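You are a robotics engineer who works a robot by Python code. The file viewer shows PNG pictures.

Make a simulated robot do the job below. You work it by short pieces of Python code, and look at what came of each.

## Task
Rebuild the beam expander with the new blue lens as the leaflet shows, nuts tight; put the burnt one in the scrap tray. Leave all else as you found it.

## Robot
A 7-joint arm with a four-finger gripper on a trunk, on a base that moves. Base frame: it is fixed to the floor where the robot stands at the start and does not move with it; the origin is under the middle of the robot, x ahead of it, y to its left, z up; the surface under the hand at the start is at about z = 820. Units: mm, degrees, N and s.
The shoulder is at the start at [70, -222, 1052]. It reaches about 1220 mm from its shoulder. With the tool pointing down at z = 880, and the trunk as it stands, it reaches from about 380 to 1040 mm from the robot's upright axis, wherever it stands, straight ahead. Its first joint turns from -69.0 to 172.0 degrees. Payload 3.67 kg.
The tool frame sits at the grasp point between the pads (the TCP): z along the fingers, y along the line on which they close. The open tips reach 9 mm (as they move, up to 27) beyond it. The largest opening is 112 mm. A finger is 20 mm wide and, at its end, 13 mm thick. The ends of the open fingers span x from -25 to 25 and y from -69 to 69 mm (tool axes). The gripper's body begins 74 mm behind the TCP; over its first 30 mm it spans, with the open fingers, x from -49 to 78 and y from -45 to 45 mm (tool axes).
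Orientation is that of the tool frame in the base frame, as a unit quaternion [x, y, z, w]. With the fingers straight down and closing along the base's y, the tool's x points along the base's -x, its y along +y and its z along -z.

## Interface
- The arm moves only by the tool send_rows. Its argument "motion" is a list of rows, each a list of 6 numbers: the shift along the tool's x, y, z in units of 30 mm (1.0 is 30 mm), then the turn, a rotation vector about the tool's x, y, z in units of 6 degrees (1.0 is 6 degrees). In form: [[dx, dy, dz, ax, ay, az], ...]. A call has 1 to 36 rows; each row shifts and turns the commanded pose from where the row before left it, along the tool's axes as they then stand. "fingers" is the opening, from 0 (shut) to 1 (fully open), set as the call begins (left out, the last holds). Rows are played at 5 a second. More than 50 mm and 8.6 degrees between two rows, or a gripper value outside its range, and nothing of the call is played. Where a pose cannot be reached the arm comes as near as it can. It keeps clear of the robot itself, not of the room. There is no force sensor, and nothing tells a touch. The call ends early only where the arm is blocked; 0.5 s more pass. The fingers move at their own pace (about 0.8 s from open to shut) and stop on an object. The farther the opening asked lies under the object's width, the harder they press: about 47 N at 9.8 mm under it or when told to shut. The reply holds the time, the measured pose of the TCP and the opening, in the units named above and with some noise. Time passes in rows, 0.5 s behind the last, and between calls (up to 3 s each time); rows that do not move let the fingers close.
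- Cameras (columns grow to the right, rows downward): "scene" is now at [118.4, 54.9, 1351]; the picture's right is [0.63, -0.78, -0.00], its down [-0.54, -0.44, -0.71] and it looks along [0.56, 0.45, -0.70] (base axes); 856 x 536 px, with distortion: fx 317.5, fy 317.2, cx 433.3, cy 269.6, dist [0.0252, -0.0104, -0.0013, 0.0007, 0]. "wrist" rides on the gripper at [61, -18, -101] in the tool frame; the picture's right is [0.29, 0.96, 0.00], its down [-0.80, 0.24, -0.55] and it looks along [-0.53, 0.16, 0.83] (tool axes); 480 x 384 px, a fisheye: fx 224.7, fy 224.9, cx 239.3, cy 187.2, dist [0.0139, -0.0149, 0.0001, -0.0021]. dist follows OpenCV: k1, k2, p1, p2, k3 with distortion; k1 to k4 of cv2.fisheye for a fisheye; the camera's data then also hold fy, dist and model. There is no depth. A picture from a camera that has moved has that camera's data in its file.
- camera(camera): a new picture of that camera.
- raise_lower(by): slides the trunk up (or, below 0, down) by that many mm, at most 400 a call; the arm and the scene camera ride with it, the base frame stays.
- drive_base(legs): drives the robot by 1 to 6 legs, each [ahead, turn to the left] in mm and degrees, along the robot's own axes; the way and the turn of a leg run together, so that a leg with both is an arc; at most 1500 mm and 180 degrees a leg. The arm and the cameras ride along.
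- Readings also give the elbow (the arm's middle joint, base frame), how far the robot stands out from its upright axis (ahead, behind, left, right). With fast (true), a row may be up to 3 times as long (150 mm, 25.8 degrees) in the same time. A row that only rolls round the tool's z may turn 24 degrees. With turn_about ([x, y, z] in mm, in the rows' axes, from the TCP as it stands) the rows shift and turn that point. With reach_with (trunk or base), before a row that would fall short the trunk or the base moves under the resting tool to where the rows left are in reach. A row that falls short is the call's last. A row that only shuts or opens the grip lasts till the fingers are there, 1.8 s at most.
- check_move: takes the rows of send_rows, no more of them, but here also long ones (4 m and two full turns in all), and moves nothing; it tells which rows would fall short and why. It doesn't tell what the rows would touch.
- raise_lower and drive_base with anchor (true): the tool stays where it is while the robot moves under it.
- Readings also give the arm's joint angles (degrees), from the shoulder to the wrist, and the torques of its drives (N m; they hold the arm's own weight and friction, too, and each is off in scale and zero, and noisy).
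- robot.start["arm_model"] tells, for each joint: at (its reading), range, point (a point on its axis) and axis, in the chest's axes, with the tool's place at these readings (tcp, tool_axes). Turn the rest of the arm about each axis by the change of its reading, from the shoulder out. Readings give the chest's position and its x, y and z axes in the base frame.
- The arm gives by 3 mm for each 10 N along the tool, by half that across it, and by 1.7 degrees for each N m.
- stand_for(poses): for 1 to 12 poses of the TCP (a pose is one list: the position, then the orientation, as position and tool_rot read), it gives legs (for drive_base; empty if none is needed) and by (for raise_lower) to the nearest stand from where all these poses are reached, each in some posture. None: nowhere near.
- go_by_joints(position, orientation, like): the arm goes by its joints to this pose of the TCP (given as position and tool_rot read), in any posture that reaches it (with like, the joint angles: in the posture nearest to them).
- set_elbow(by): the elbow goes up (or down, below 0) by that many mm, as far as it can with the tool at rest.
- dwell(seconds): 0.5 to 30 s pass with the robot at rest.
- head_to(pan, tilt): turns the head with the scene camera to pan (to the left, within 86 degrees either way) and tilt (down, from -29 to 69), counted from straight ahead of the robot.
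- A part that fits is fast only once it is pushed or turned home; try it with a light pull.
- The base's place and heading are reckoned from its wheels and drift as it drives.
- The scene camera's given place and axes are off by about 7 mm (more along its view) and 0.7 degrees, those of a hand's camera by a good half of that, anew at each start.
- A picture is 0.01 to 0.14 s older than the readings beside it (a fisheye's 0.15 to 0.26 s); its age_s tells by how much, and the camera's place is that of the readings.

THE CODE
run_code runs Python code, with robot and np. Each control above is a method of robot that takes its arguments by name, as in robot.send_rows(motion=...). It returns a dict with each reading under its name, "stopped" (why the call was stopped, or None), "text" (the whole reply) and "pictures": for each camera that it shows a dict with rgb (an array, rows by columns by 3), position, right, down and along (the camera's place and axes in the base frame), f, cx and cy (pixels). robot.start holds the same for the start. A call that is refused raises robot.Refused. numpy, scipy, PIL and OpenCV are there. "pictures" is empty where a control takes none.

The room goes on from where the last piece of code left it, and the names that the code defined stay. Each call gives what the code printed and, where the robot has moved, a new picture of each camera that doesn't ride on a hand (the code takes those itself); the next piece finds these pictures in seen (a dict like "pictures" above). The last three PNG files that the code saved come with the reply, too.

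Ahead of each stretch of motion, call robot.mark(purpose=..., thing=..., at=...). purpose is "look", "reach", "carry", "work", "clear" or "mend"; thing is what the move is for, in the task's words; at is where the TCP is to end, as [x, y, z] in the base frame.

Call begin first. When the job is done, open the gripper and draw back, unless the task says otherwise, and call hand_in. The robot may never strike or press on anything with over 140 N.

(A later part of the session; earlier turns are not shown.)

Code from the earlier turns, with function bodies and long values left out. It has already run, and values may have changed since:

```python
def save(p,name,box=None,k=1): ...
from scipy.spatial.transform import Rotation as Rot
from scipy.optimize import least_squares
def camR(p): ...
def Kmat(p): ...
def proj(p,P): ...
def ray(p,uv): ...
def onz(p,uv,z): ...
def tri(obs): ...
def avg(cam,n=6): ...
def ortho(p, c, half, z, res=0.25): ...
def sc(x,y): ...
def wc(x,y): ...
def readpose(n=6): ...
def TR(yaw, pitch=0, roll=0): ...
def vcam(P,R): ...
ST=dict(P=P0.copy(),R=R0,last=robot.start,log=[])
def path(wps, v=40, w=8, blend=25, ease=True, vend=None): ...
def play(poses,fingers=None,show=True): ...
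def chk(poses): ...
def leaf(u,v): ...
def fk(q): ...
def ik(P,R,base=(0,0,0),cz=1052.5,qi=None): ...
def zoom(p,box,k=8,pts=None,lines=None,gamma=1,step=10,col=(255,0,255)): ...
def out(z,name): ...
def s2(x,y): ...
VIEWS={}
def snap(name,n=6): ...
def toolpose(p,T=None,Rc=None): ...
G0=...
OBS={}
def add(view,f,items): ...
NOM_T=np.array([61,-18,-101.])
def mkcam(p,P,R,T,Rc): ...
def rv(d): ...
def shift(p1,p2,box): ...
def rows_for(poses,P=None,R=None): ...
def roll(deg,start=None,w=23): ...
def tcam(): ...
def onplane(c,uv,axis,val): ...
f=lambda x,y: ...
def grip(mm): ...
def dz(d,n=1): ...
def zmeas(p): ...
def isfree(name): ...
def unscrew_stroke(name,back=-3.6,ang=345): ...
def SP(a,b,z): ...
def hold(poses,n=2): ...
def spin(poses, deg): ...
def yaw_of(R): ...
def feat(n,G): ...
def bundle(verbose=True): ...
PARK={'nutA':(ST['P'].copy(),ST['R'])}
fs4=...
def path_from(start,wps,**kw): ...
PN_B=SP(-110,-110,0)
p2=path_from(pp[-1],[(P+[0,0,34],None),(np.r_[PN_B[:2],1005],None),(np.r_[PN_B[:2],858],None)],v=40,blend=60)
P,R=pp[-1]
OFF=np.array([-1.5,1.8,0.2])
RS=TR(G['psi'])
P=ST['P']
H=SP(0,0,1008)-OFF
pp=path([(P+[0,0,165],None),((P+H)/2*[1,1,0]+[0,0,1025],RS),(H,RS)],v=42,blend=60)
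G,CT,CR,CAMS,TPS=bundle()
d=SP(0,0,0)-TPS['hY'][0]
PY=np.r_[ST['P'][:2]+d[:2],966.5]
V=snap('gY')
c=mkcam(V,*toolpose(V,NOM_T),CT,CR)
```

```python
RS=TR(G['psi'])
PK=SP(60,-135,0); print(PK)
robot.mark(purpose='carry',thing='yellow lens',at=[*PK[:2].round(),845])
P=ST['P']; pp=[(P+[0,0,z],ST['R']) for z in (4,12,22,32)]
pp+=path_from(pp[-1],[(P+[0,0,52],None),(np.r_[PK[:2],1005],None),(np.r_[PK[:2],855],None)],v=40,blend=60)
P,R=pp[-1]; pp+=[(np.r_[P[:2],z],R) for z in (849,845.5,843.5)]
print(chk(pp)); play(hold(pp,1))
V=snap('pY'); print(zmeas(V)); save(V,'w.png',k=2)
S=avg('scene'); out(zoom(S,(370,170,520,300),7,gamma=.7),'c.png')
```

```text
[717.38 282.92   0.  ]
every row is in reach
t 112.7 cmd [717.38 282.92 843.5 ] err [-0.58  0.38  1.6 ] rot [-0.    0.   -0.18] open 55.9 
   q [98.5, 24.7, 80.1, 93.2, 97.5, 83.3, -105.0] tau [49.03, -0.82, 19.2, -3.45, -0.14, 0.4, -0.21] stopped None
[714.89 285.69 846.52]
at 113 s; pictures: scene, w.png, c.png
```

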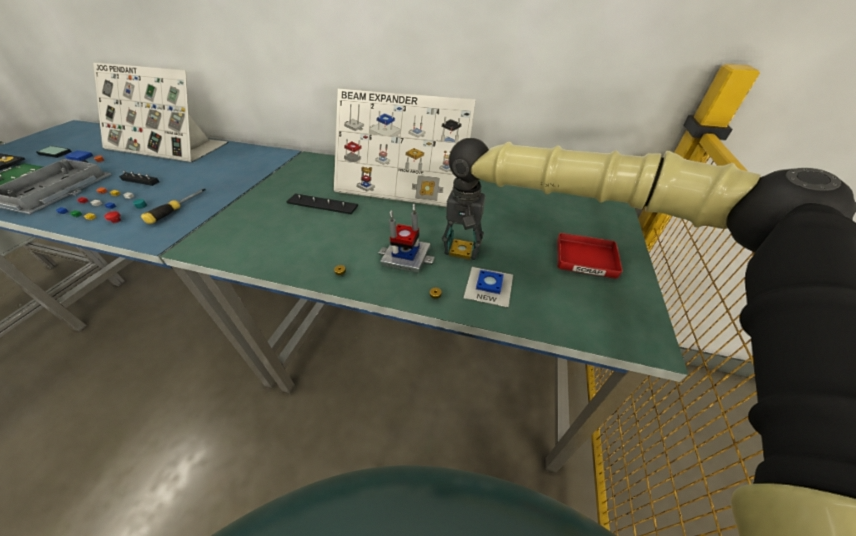

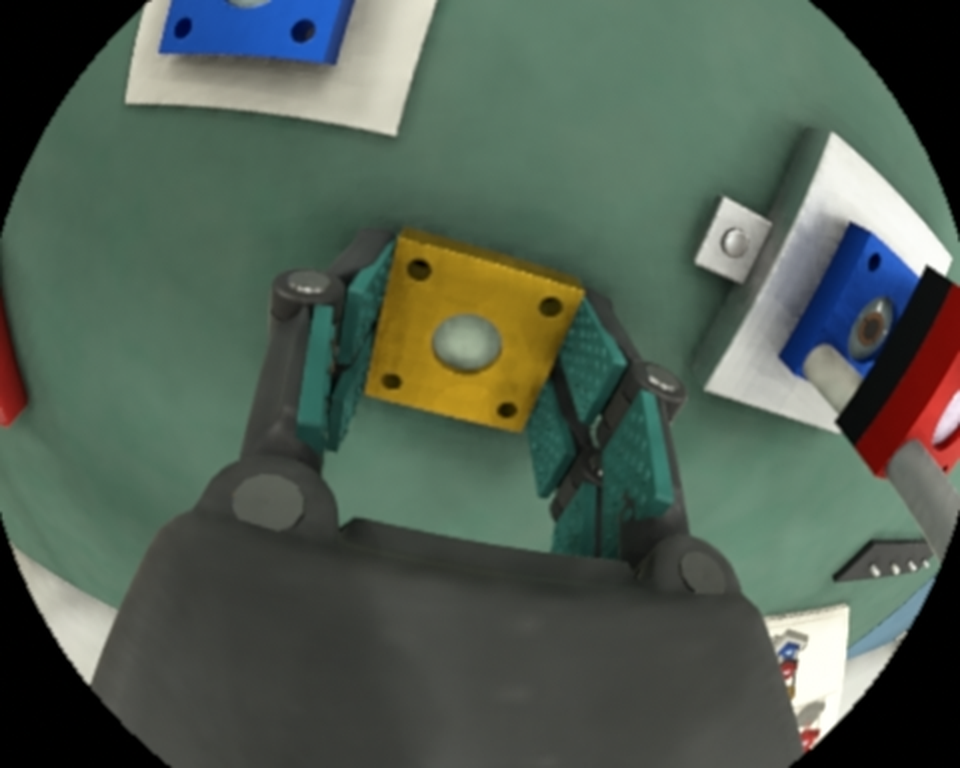

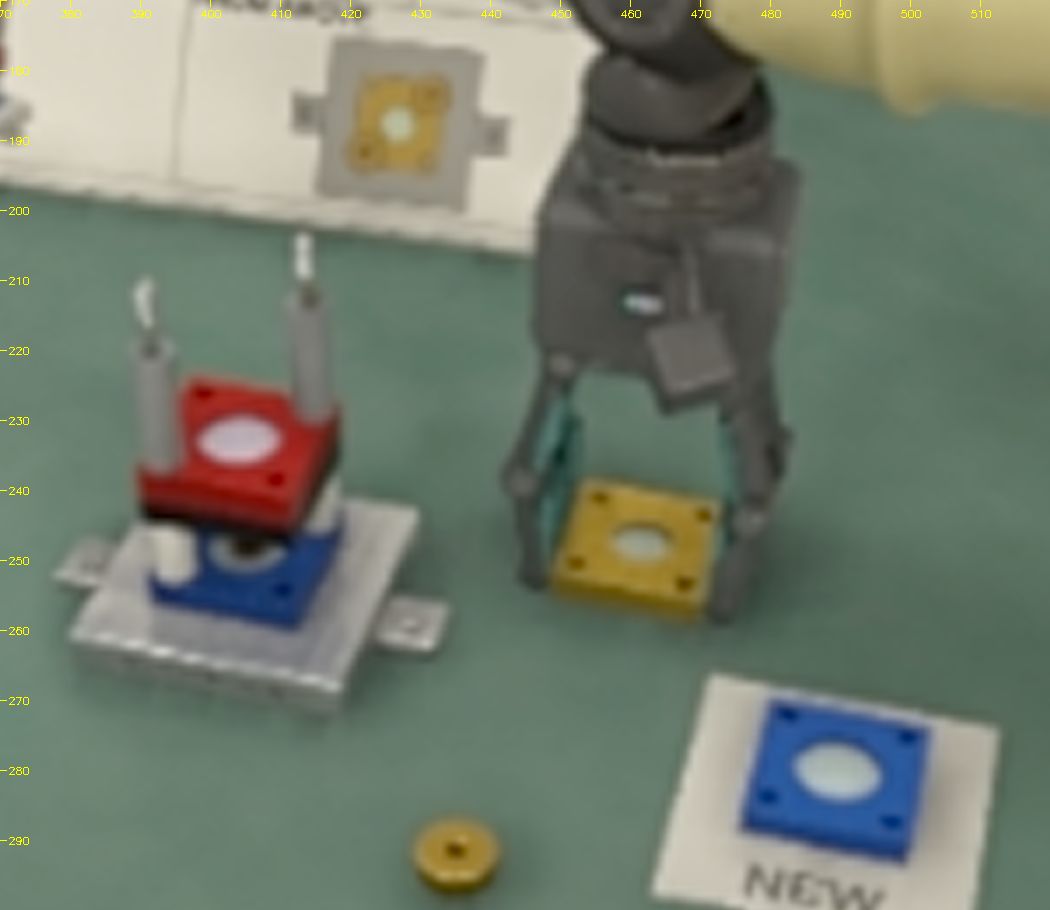

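```python
PARK['yellow']=(ST['P']+[0,0,2.3],ST['R'])
print('ridge',onplane(tcam(),[(176,259),(313,281)],2,-74),onplane(tcam(),[(176,259),(313,281)],0,25))
robot.mark(purpose='clear',thing='yellow lens',at=[717,283,900])
grip(72)
A=feat(('ph',-1,1,'zrod'),G); B=feat(('ph',1,-1,'zrod'),G)
robot.mark(purpose='reach',thing='far grey spacer',at=[653,386,942])
P=ST['P']; H=np.r_[B[:2],1002]-OFF
pp=path([(P+[0,0,165],None),((P+H)/2*[1,1,0]+[0,0,1020],RS),(H,RS)],v=42,blend=60)
play(pp[:2],show=False); play(hold(pp[2:]),fingers=32)
V=snap('hGB')
c=mkcam(V,*toolpose(V,NOM_T),CT,CR)
fs5=[('base',-1,-1),('base',-1,1),('scr',0,-1),('scr',0,1),('rh',-1,-1),('rh',1,1),('ph',1,-1,'zrod'),('ph',-1,1,'zrod')]
out(zoom(V,(200,20,360,200),6,proj(c,[feat(n,G) for n in fs5]),[proj(tcam(),[[0,0,z] for z in (27,37,62,107)])]),'a.png')
```

```text
ridge [[ 23.4  -18.6  -74.  ]
 [ 23.68  16.77 -74.  ]] [[ 25.   -18.52 -75.17]
 [ 25.    15.73 -74.97]]
t 113.3 grip err [-1.98  1.68 -0.4 ] open 72.4 tau [53.14, -0.38, 22.56, -3.68, 0.06, 0.28, -0.18] None
t 116.1 cmd [ 654.46  384.6  1001.8 ] err [-1.66  1.5  -0.3 ] rot [-0.    0.   -0.18] open 32.5 
   q [107.3, 13.4, 85.6, 85.6, 106.8, 91.0, -100.6] tau [52.44, 1.86, 21.77, -5.81, 0.1, 0.25, -0.18] stopped None
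at 116 s; pictures: scene, a.png
```

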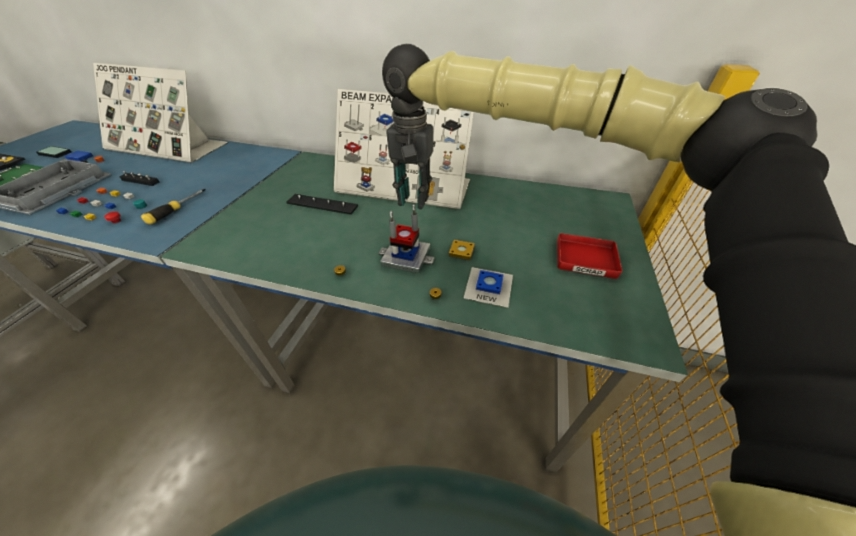

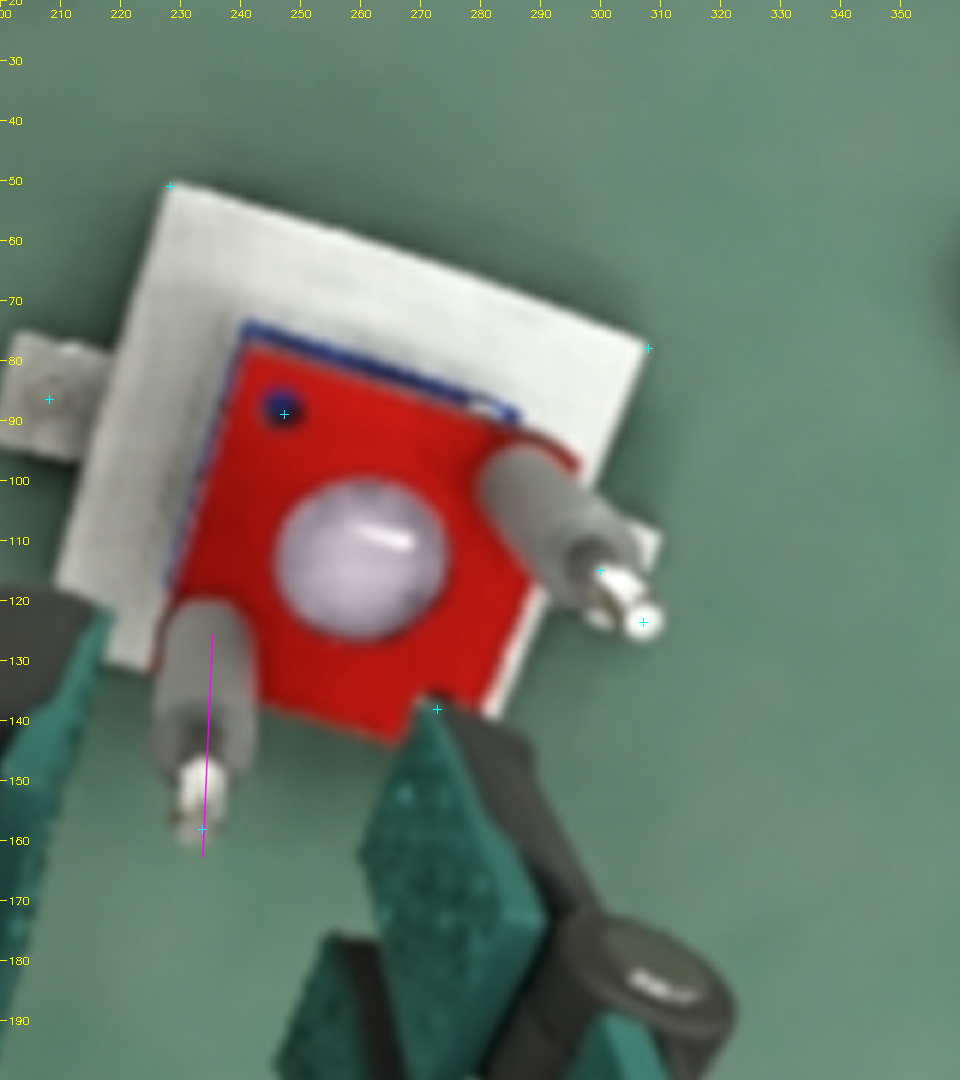

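```python
from scipy.ndimage import map_coordinates
def edge_meas(p,c,Xs,Ts,rng=3.0,minmag=12):
    # Xs: 3D points on edges, Ts: tangents. returns image normals, found points, strength
    im=p['rgb'].astype(float); u=proj(c,Xs); t=proj(c,Xs+0.2*Ts)-u; t/=np.linalg.norm(t,axis=1)[:,None]; n=np.c_[-t[:,1],t[:,0]]
    s=np.arange(-rng-1,rng+1.01,.1); prof=0
    for o in (-.7,0,.7):
        Q=u[:,None,:]+s[None,:,None]*n[:,None,:]+o*t[:,None,:]
        prof=prof+np.stack([map_coordinates(im[...,k],[Q[...,1],Q[...,0]],order=3,mode='nearest') for k in range(3)],-1)/3
    g=np.linalg.norm(prof[:,20:]-prof[:,:-20],axis=-1)/2; ss=s[10:-10]; i=g.argmax(1); mag=g.max(1)
    off=np.array([ (lambda w:(w*ss).sum()/(w.sum()+1e-9))(np.clip(g[j]-.75*mag[j],0,None)*(np.abs(ss-ss[i[j]])<1.5)) for j in range(len(u))])
    ok=(mag>minmag)&(i>1)&(i<len(ss)-2)&(u[:,0]>3)&(u[:,0]<476)&(u[:,1]>3)&(u[:,1]<380)
    return n,u+off[:,None]*n,ok
def seg(P0,P1,step=3):
    P0,P1=np.array(P0,float),np.array(P1,float); L=np.linalg.norm(P1-P0); k=max(2,int(L/step)); t=(P1-P0)/L
    return P0+np.linspace(0,1,k)[:,None]*(P1-P0),np.tile(t,(k,1))
def circ(C,r,a0=0,a1=360,k=16):
    a=np.radians(np.linspace(a0,a1,k,endpoint=(a1-a0<360)))
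    return np.array(C)+r*np.c_[np.cos(a),np.sin(a),0*a],np.c_[-np.sin(a),np.cos(a),0*a]
def cat(L): return np.vstack([x for x,_ in L]),np.vstack([t for _,t in L])
def base_edges(right=(-47,-14),left=(-47,-14)):
    h=G['hb']; z=G['zb']; L=[seg(SP(-h,-h+3,z),SP(-h,h-3,z))]
    if right: L.append(seg(SP(right[0],-h,z),SP(right[1],-h,z),2))
    if left: L.append(seg(SP(left[0],h,z),SP(left[1],h,z),2))
    return L
def prior(p):
    P,R=toolpose(p,NOM_T); return (P+p['meas'][0])/2,Rot.concatenate([R,p['meas'][1]]).mean()
def locate(p,edges=None,pts=None,sp=(.7,.7,.5),sr=(.1,.1,.3),verbose=True):
    P0,R0=prior(p); x=np.zeros(6); cam=lambda x: mkcam(p,P0+x[:3],rv(x[3:])*R0,CT,CR)
    X,T=cat(edges) if edges else (None,None)
    for it in range(3):
        if edges: n,q,ok=edge_meas(p,cam(x),X,T,rng=3.5 if it==0 else 2)
        def f(x,raw=False):
            c=cam(x); e=((proj(c,X[ok])-q[ok])*n[ok]).sum(1) if edges else np.zeros(0)
            e2=(proj(c,[a for a,_ in pts])-[b for _,b in pts]).ravel() if pts else np.zeros(0)
            if raw: return e,e2
            return np.r_[e/.5,e2/.25,x/np.r_[sp,sr]]
        x=least_squares(f,x,loss='soft_l1').x
    e,e2=f(x,True); P,R=P0+x[:3],rv(x[3:])*R0; p['pose']=(P,R); p['cam']=cam(x)
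    if edges: p['epts']=q[ok]
    if verbose: print('pose',P,'vs cmd',P-p['cmd'][0],np.degrees((R*p['cmd'][1].inv()).as_rotvec()),'d',x,'edges',len(e),e.std().round(2) if len(e) else '', 'pts',e2)
    return P,R
for v in ('v1','hY','gY'):
    locate(VIEWS[v],base_edges()); print('   BA',TPS.get(v,[None])[0])
z6=lambda x,y:(200+x/6,20+y/6)
P,R=locate(V,base_edges(left=(-47,-14)),[(A,z6(643,621)),(B,z6(196,824))]); print(B-P)
add('hGB',z6,[(('base',-1,-1),(170,180)),(('base',-1,1),(650,344)),(('rh',-1,-1),(282,410)),(('ph',-1,1,'zrod'),(643,621)),(('ph',1,-1,'zrod'),(196,824))])
out(zoom(V,(200,20,360,200),6,V['epts']),'a.png')
```

```text
pose [ 603.46  402.36 1022.63] vs cmd [-1.54  2.36  0.63] [-0.12  0.16  0.24] d [ 1.54 -0.6   0.31 -0.03 -0.05 -0.  ] edges 62 0.15 pts []
   BA [ 603.17  401.52 1022.36]
pose [ 629.59  401.99 1008.22] vs cmd [-1.22  2.08  0.42] [-0.12  0.05 -0.13] d [ 0.56  0.37  0.48  0.02 -0.02 -0.  ] edges 63 0.12 pts []
   BA [ 629.34  401.95 1007.36]
pose [629.33 401.17 967.78] vs cmd [-1.32  1.77  1.28] [ 0.01  0.18 -0.13] d [ 0.14  0.42 -0.15  0.02 -0.01 -0.02] edges 63 0.14 pts []
   BA None
pose [ 651.91  386.63 1001.72] vs cmd [-2.55  2.02 -0.08] [-0.03 -0.05  0.04] d [-0.23  0.63 -0.19 -0.   -0.07  0.21] edges 63 0.12 pts [-0.11 -0.36  0.38  0.14]
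[  1.05  -0.22 -36.71]
at 116 s; pictures: a.png
```

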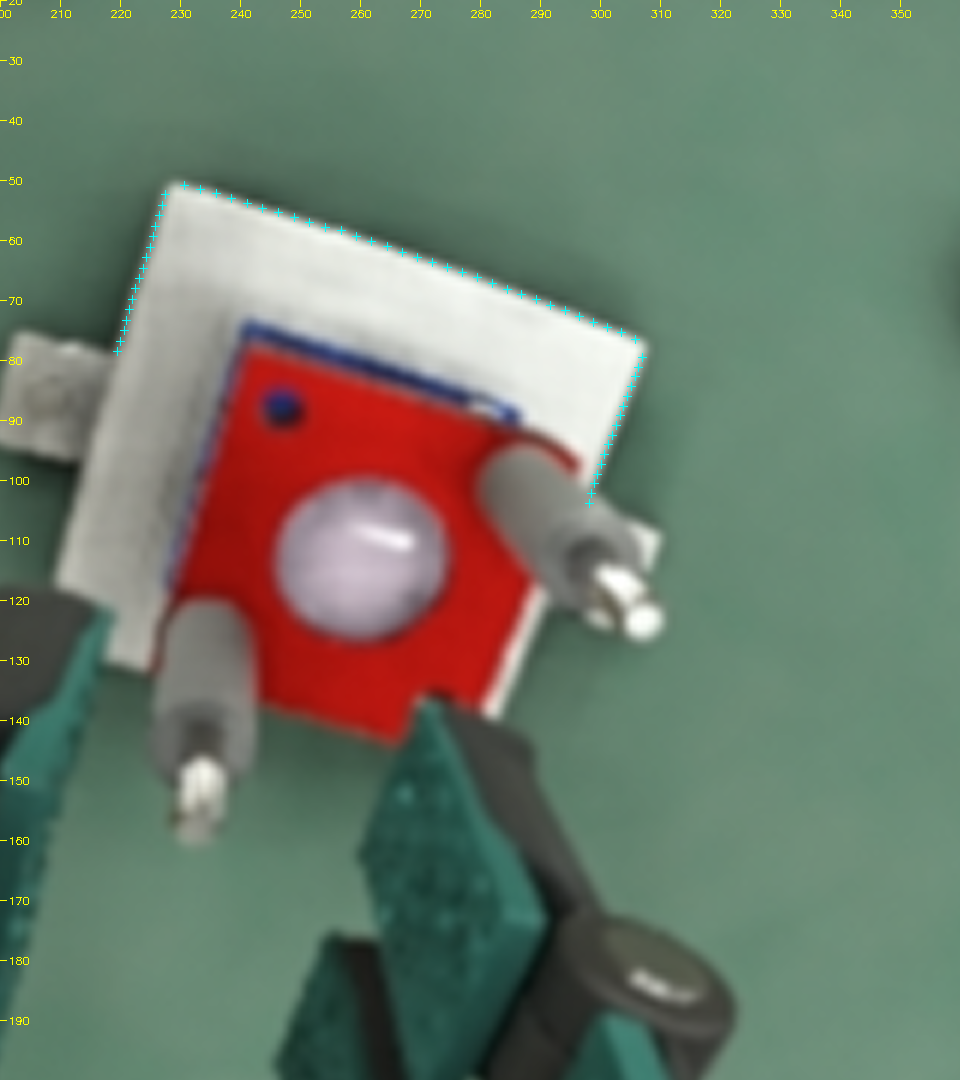

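```python
PG=np.r_[ST['P'][:2]+[0.7,-0.1],942]
play(path([(PG,None)],v=25))
grip(5)
V=snap('gGB'); P,R=locate(V,base_edges(right=(-47,-25),left=(-47,-25))); print(B-P)
out(zoom(V,(180,40,340,240),5.5,V['epts'],[proj(tcam(),[[0,0,z] for z in (-23,2,27,47)])]),'a.png')
```

```text
t 118.1 cmd [655.16 384.5  942.  ] err [-1.66  1.2   2.  ] rot [ 0.11  0.01 -0.18] open 32.5 
   q [103.9, 13.8, 84.0, 87.4, 103.6, 88.0, -99.7] tau [53.39, 1.61, 22.17, -5.18, 0.11, 0.41, -0.09] stopped None
t 118.9 grip err [-1.76  1.    2.2 ] open 9.1 tau [54.12, 4.32, 22.16, -5.71, -0.45, 0.66, -0.21] None
pose [653.57 386.04 943.81] vs cmd [-1.59  1.54  1.81] [ 0.06  0.11 -0.11] d [ 0.59  0.21 -0.12  0.   -0.02  0.03] edges 52 0.08 pts []
[-0.61  0.36 21.2 ]
at 119 s; pictures: scene, a.png
```

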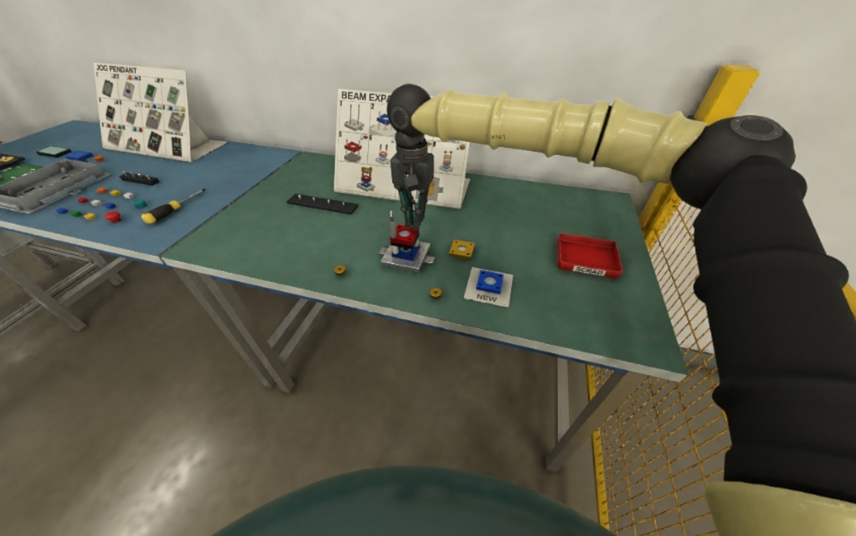

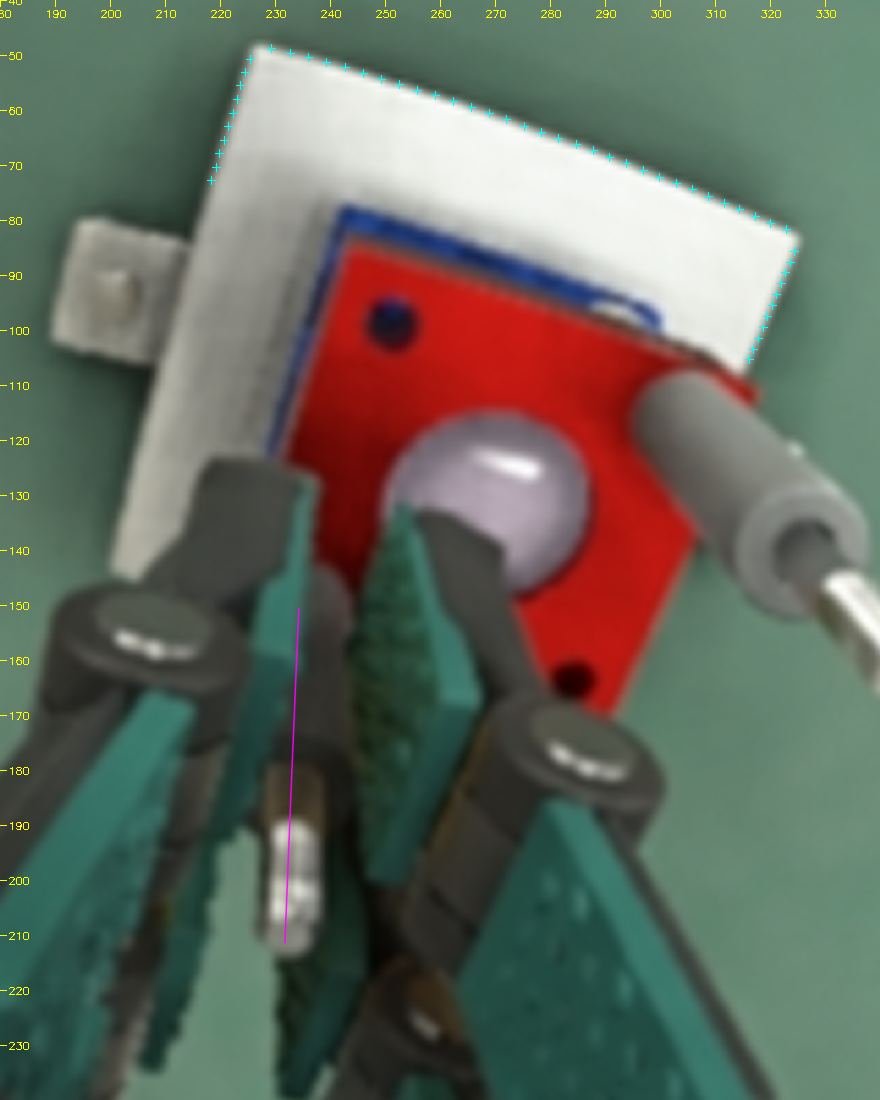

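```python
def lift(h,v=22):
    n=int(np.ceil(h/v))+1; sp=np.ones(n); sp[0]=.35
    return [(ST['P']+[0,0,z],ST['R']) for z in np.cumsum(sp)/sp.sum()*h]
def carry_down(h,xy,ztop,zend,R=None):
    pp=lift(h); P=pp[-1][0]
    pp+=path_from(pp[-1],[(np.r_[P[:2],max(ztop,P[2]+16)],None),(np.r_[xy[:2],ztop],R),(np.r_[xy[:2],zend+11],R)],v=40,blend=50)
    P,R=pp[-1]; return pp+[(np.r_[P[:2],zend+z],R) for z in (5,1.5,0)]
PK=SP(70,115,0); print(PK)
robot.mark(purpose='carry',thing='far grey spacer',at=[*PK[:2].round(),867])
pp=carry_down(76,PK,1035,866.5); print(chk(pp)); play(hold(pp,1))
V=snap('pGB'); print(zmeas(V)); out(zoom(V,(180,90,320,240),5.5,None,[proj(tcam(),[[0,0,z] for z in (-23,2,27,47)])]),'a.png')
S=avg('scene'); out(zoom(S,(320,160,450,290),7,gamma=.7),'c.png')
```

```text
[672.21 529.01   0.  ]
every row is in reach
t 123.0 cmd [672.21 529.01 866.5 ] err [-1.21  0.99  1.1 ] rot [ 0.1   0.13 -0.18] open 8.9 
   q [98.4, -3.3, 80.7, 63.5, 102.0, 85.1, -106.8] tau [57.05, 2.6, 19.89, -4.63, -0.03, 0.3, -0.15] stopped None
[671.11 530.57 868.66]
at 123 s; pictures: scene, a.png, c.png
```

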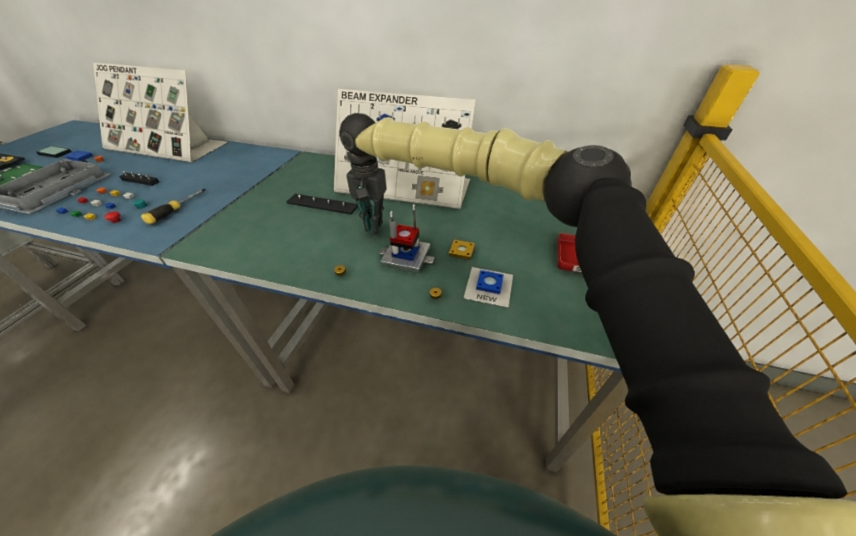

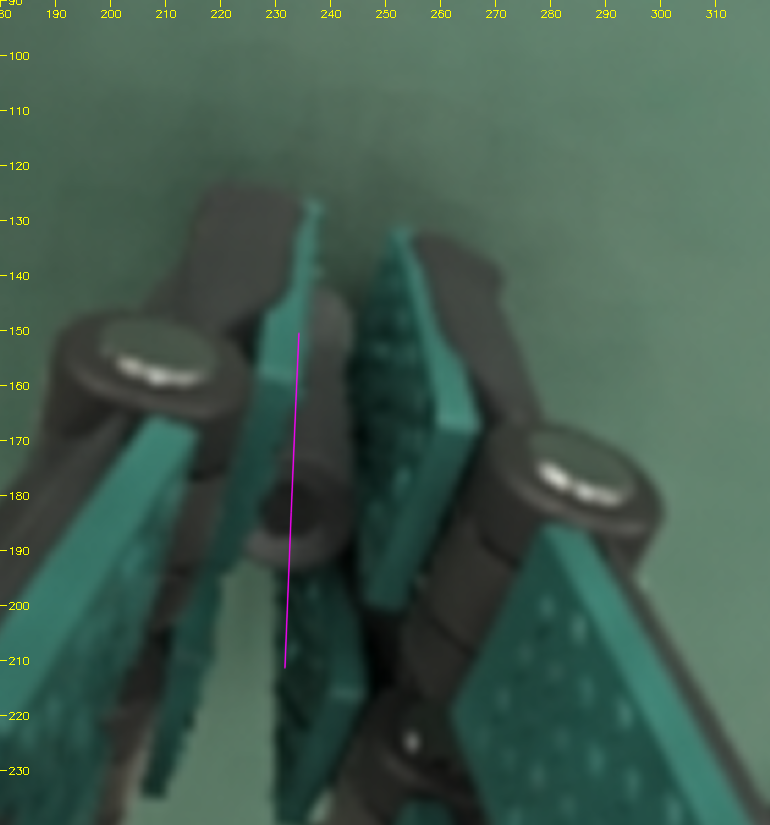

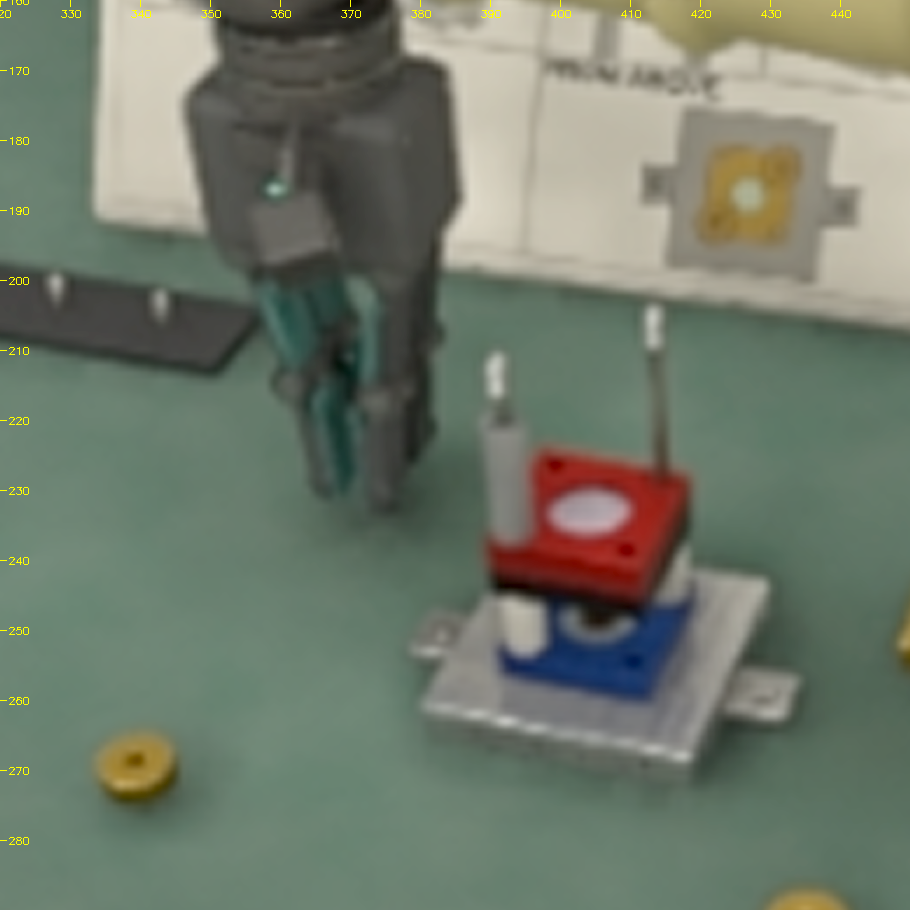

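```python
PARK['greyB']=(ST['P'].copy(),ST['R'])
robot.mark(purpose='clear',thing='far grey spacer',at=[672,529,920])
grip(32)
Vr=snap('rGB')
robot.mark(purpose='reach',thing='near grey spacer',at=[605,416,943])
P=ST['P']; H=np.r_[A[:2],1002]-OFF
pp=path([(P+[0,0,145],None),((P+H)/2*[1,1,0]+[0,0,1020],RS),(H,RS)],v=42,blend=60)
play(hold(pp,1))
V=snap('hGA'); P,R=locate(V,base_edges(left=(-47,-14))); print(A-P)
out(np.hstack([zoom(Vr,(180,90,320,240),4,None,[proj(tcam(),[[0,0,z] for z in (-23,2,27,47)])]),zoom(V,(150,60,290,210),4,proj(V['cam'],[A,B]))]),'a.png')
```

```text
t 123.8 grip err [-1.51  1.09  0.8 ] open 32.3 tau [56.54, 2.85, 19.76, -4.39, 0.07, 0.42, -0.13] None
t 126.8 cmd [ 606.91  414.67 1001.8 ] err [-1.51  0.43 -0.7 ] rot [ 0.1   0.13 -0.18] open 32.3 
   q [107.7, 10.0, 86.5, 86.8, 107.5, 90.6, -96.0] tau [52.47, 2.99, 21.8, -6.15, 0.17, 0.46, -0.13] stopped None
pose [ 605.4   415.9  1001.81] vs cmd [-1.51  1.22  0.01] [-0.    0.15 -0.12] d [ 0.76 -0.35  0.29 -0.02 -0.03  0.  ] edges 63 0.12 pts []
[  0.01   0.58 -36.81]
at 127 s; pictures: scene, a.png
```

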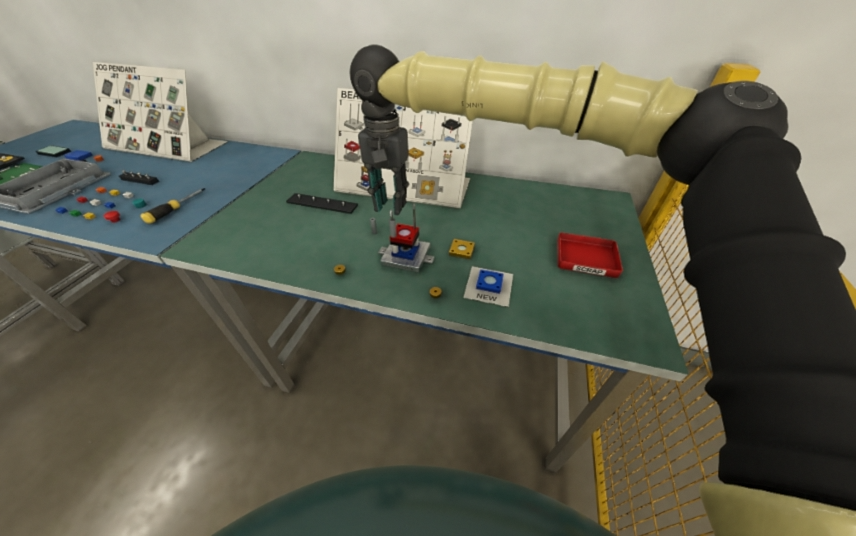

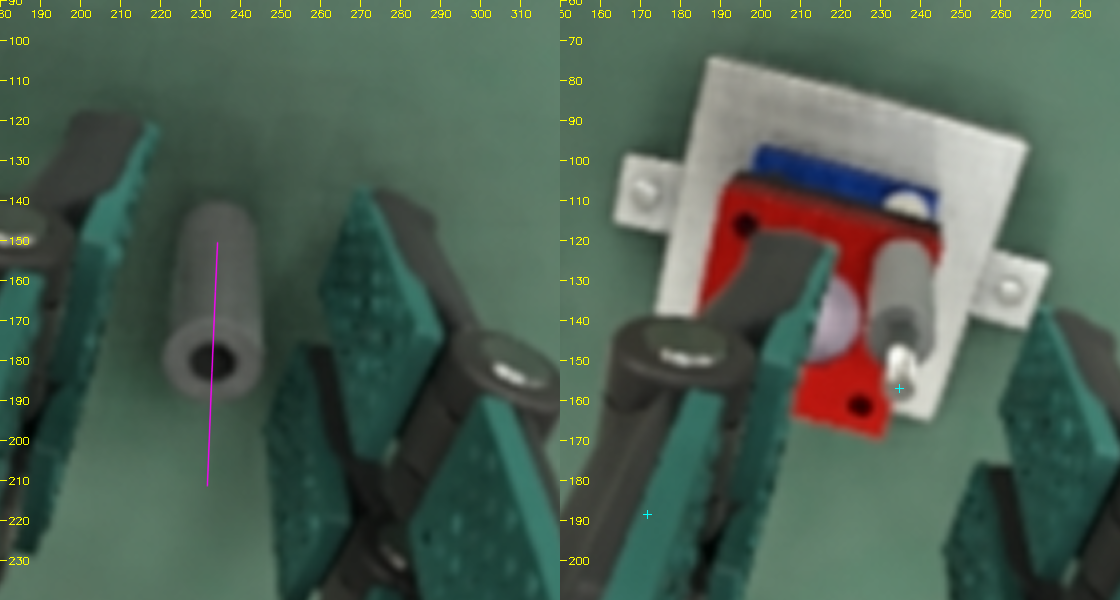

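```python
PG=np.r_[ST['P'][:2]+[0,0.4],942]
play(path([(PG,None)],v=25))
r=grip(5)
V=snap('gGA'); P,R=locate(V,base_edges(right=(-47,-25),left=(-47,-25))); print(A-P)
assert 7<r['opening']<11
zend=P[2]-G['zr']+819.0-2.0; print(zend)
PK=SP(0,115,0); print(PK)
robot.mark(purpose='carry',thing='near grey spacer',at=[*PK[:2].round(),866])
pp=carry_down(76,PK,1030,zend); play(hold(pp,1))
V=snap('pGA'); print(zmeas(V)); out(np.hstack([zoom(VIEWS['gGA'],(180,90,320,240),4),zoom(V,(180,90,320,240),4,None,[proj(tcam(),[[0,0,z] for z in (-23,2,27,47)])])]),'a.png')
```

```text
t 128.9 cmd [606.91 415.07 942.  ] err [-1.61 -0.37  1.4 ] rot [ 0.1   0.13 -0.18] open 32.3 
   q [104.7, 10.3, 84.0, 88.8, 104.7, 87.1, -95.0] tau [52.17, 2.68, 22.3, -5.32, 0.15, 0.4, -0.16] stopped None
t 129.8 grip err [-1.91 -0.17  1.1 ] open 8.3 tau [51.61, 4.27, 21.31, -5.88, -0.11, 0.96, -0.16] None
pose [604.85 416.22 943.29] vs cmd [-2.06  1.14  1.29] [ 0.07  0.09 -0.1 ] d [-0.61  0.39  0.44  0.01  0.02  0.07] edges 52 0.13 pts []
[ 0.56  0.26 21.72]
865.5394408701118
[603.92 513.63   0.  ]
t 133.6 cmd [603.92 513.63 865.54] err [-2.92  0.47  1.56] rot [ 0.1   0.13 -0.18] open 8.1 
   q [100.1, -1.0, 80.5, 75.3, 102.4, 83.2, -97.6] tau [53.88, 2.93, 21.1, -4.55, -0.06, 0.37, -0.11] stopped None
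[601.85 514.09 866.57]
at 134 s; pictures: scene, a.png
```

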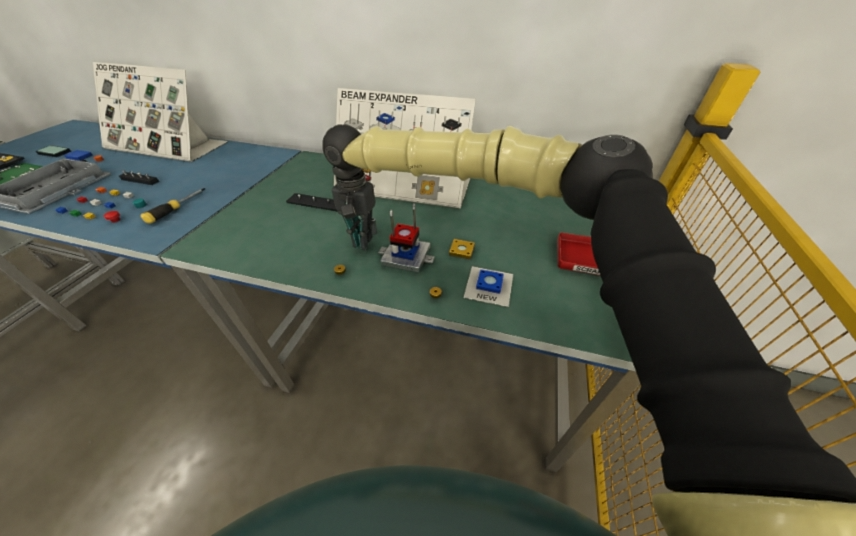

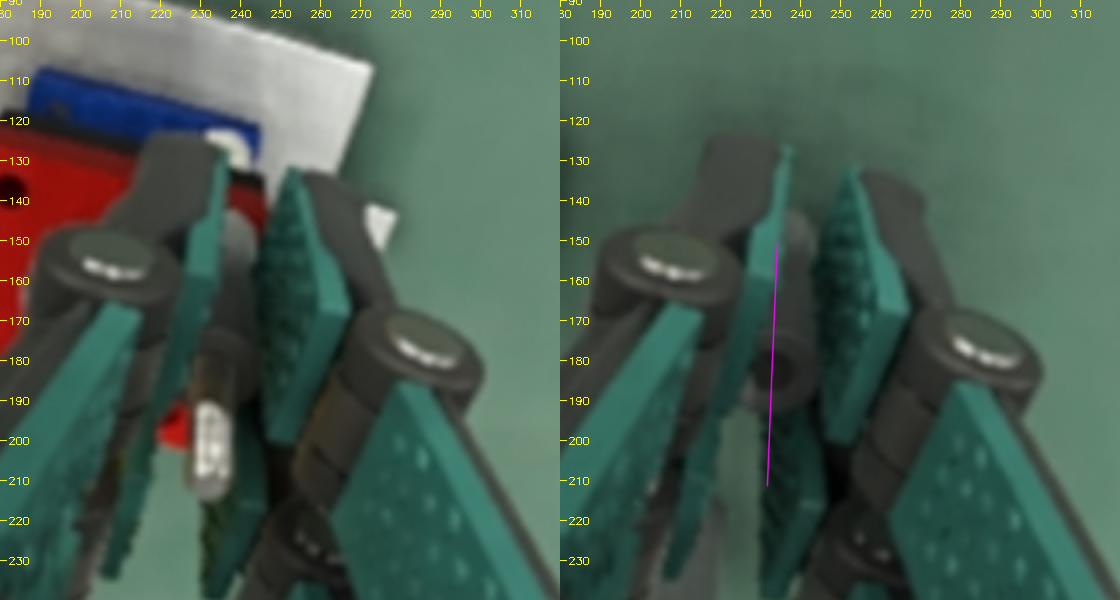

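```python
PARK['greyA']=(ST['P'].copy(),ST['R'])
robot.mark(purpose='clear',thing='near grey spacer',at=[604,514,920])
grip(32)
Vr=snap('rGA')
out(zoom(Vr,(180,90,320,240),4,None,[proj(tcam(),[[0,0,z] for z in (-23,2,27,47)])]),'a.png')
for x in (25,27,30): print(x,onplane(tcam(),[(134.3,250.5),(351,286),(168.5,258),(160,238),(140,228.5),(324,277)],0,x).round(1).tolist())
rods=[proj(tcam(),[[sx*20,sy*23,z] for z in np.linspace(-66,20,10)]) for sx,sy in ((1,1),(-1,-1),(1,-1))]
out(zoom(VIEWS['pY'],(90,100,390,310),3.6,None,rods,gamma=.7),'b.png')
```

```text
t 134.4 grip err [-2.42  0.47  1.46] open 31.9 tau [53.72, 2.71, 21.16, -4.41, -0.01, 0.33, -0.13] None
25 [[25.0, -28.0, -75.9], [25.0, 28.7, -75.8], [25.0, -20.2, -75.4], [25.0, -23.4, -70.3], [25.0, -28.9, -69.1], [25.0, 19.7, -73.3]]
27 [[27.0, -27.4, -77.3], [27.0, 26.5, -77.3], [27.0, -20.0, -76.8], [27.0, -23.1, -72.0], [27.0, -28.3, -70.9], [27.0, 18.0, -74.9]]
30 [[30.0, -26.6, -79.4], [30.0, 23.2, -79.4], [30.0, -19.7, -79.0], [30.0, -22.6, -74.6], [30.0, -27.4, -73.5], [30.0, 15.3, -77.2]]
at 134 s; pictures: scene, a.png, b.png
```

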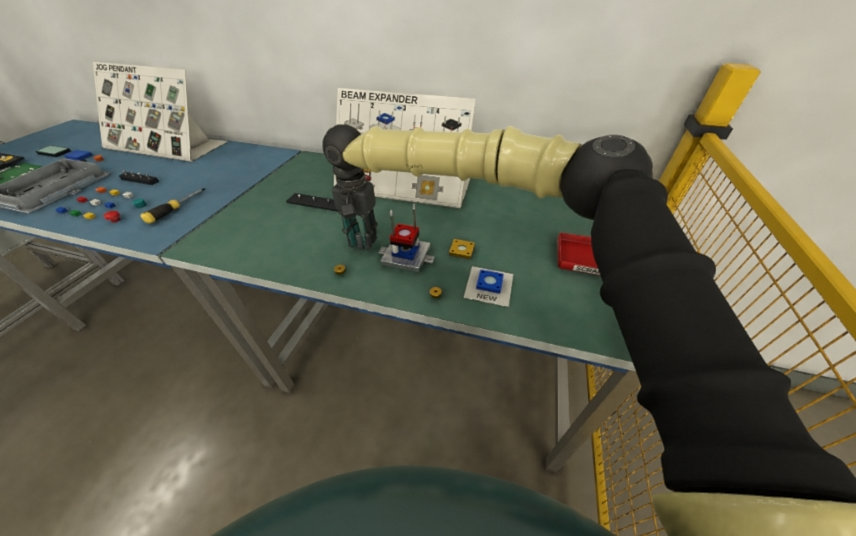

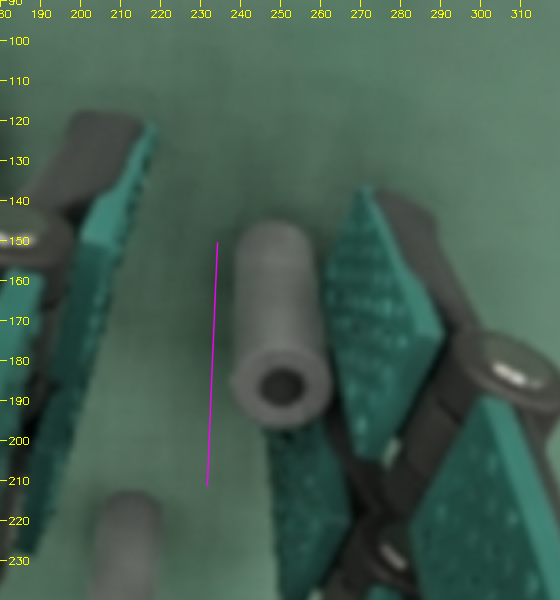

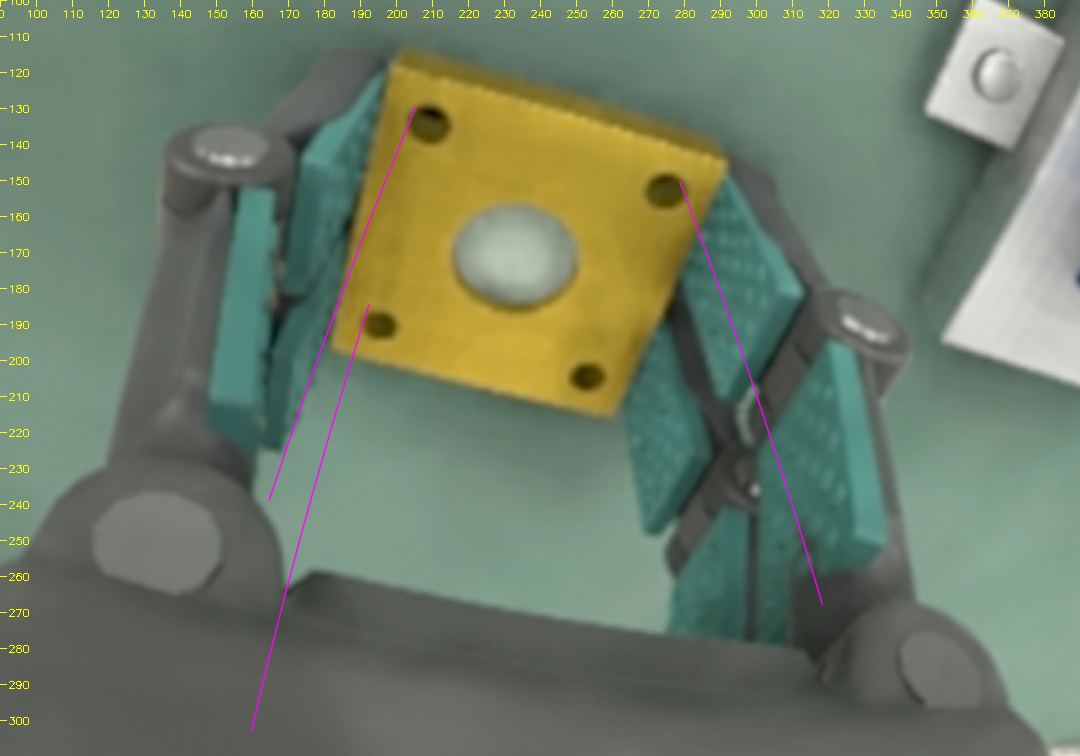

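```python
Vn=snap('rGA2')
def cyl_lines(c,x,y,z0,z1,r=7): return [proj(c,circ([x,y,z],r,0,359.9,30)[0]) for z in (z0,z1)]
top=onplane(tcam(),[(250.5,186.5)],2,2.6)[0]; print(top, onplane(tcam(),[(233,180)],2,3.6))
out(np.hstack([zoom(Vn,(215,125,300,225),7,None,cyl_lines(tcam(),top[0],top[1],2.6,47.6),gamma=.6),zoom(Vn,(215,125,300,225),7,gamma=.6)]),'a.png')
S=avg('scene'); out(zoom(S,(330,200,400,270),12,gamma=.6),'c.png')
```

```text
[ 0.36 10.43  2.6 ] [[ 1.04 -0.25  3.6 ]]
at 134 s; pictures: a.png, c.png
```

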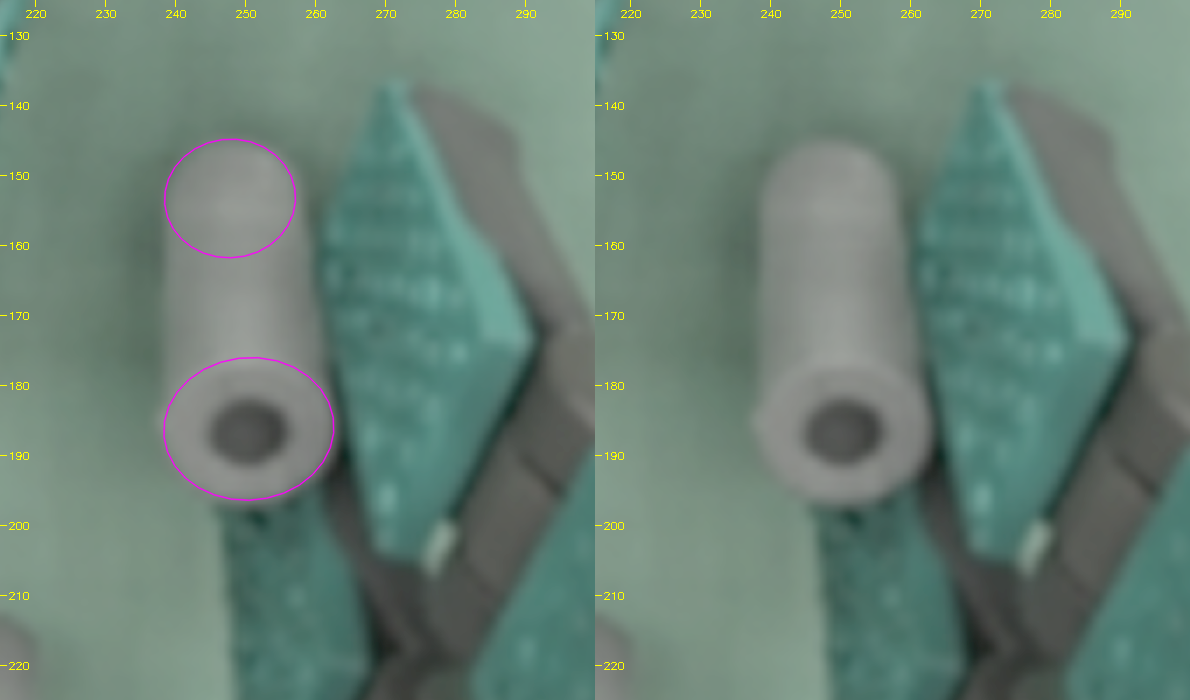

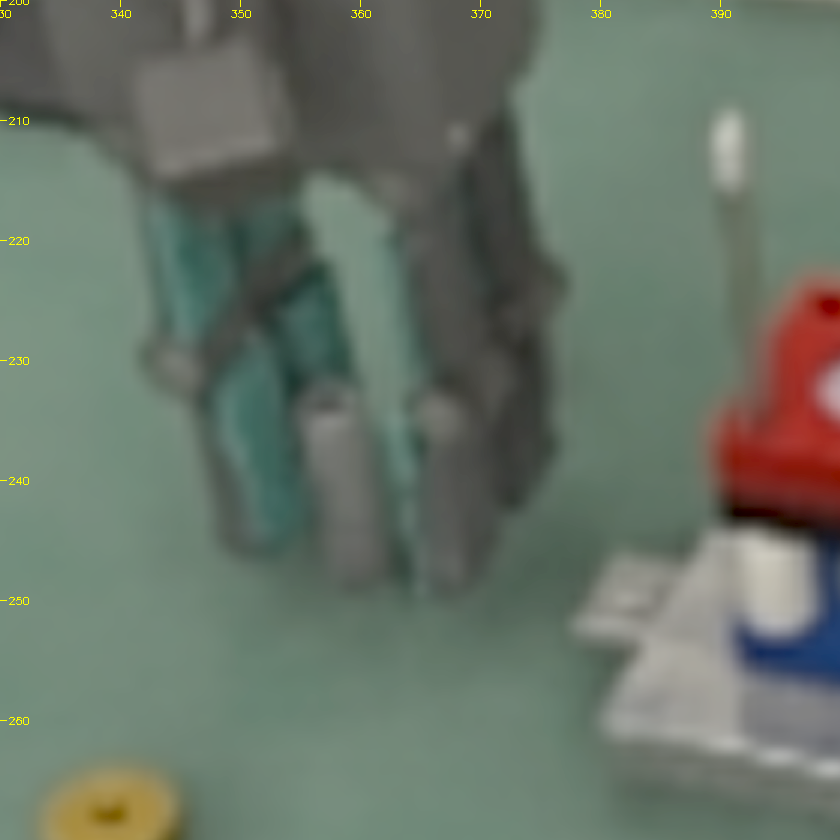

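```python
grip(42)
Vn=snap('rGA3')
out(zoom(Vn,(200,125,310,225),7,None,cyl_lines(tcam(),top[0],top[1],2.6,47.6),gamma=.6),'a.png')
```

```text
t 135.0 grip err [-1.62  0.67  1.86] open 42.0 tau [54.25, 3.15, 21.05, -4.73, 0.0, 0.35, -0.15] None
at 135 s; pictures: scene, a.png
```

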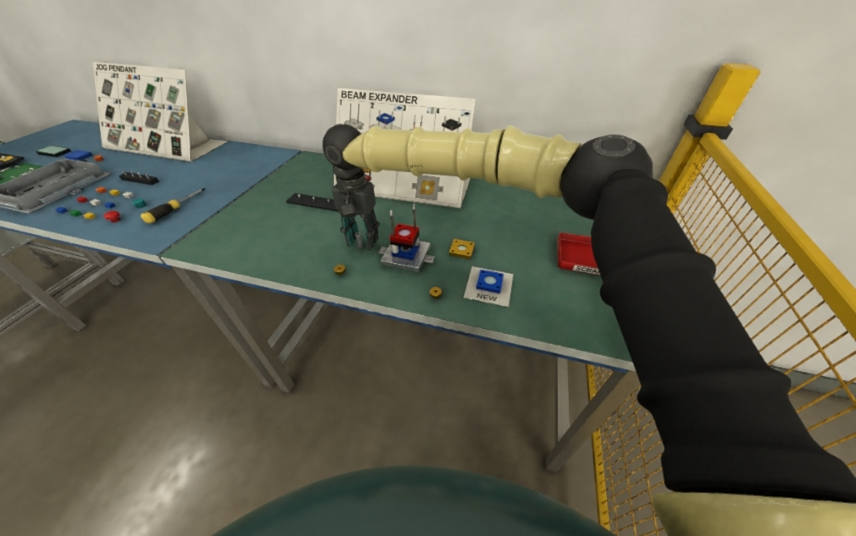

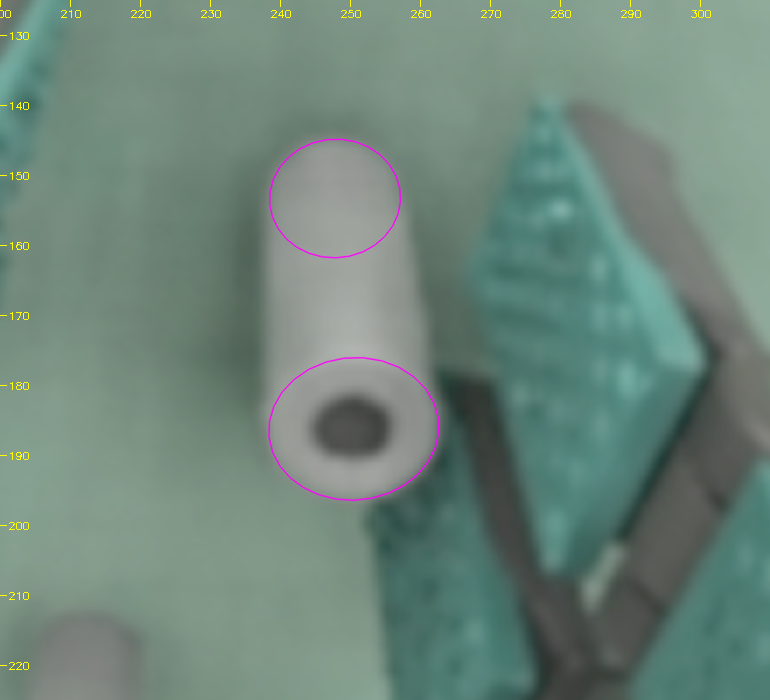

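```python
PARK['greyA']=(ST['P']+ST['R'].apply([0.4,10.3,0]),ST['R'])
robot.mark(purpose='reach',thing='red lens and black plate',at=[629,401,900])
P=ST['P']; H=SP(0,0,1002)-OFF
pp=path([(P+[0,0,145],None),((P+H)/2*[1,1,0]+[0,0,1020],RS),(H,RS)],v=42,blend=60)
play(pp[:2],show=False); play(hold(pp[2:],1),fingers=72)
V=snap('hR'); P,R=locate(V,base_edges()); print(SP(0,0,0)-P)
out(zoom(V,(160,50,320,200),6,proj(V['cam'],[A,B])),'a.png')
```

```text
t 137.9 cmd [ 630.69  399.64 1001.8 ] err [ 0.11 -0.74  1.2 ] rot [ 0.1   0.13 -0.18] open 71.9 
   q [107.8, 12.0, 85.9, 86.4, 107.5, 90.7, -98.4] tau [52.44, 1.52, 21.62, -6.41, 0.12, 0.47, -0.2] stopped None
pose [ 630.4   399.12 1002.57] vs cmd [-0.29 -0.52  0.77] [ 0.06  0.13 -0.19] d [-0.21  0.1  -0.18  0.01  0.01 -0.03] edges 63 0.1 pts []
[   -1.21     2.32 -1002.57]
at 138 s; pictures: scene, a.png
```

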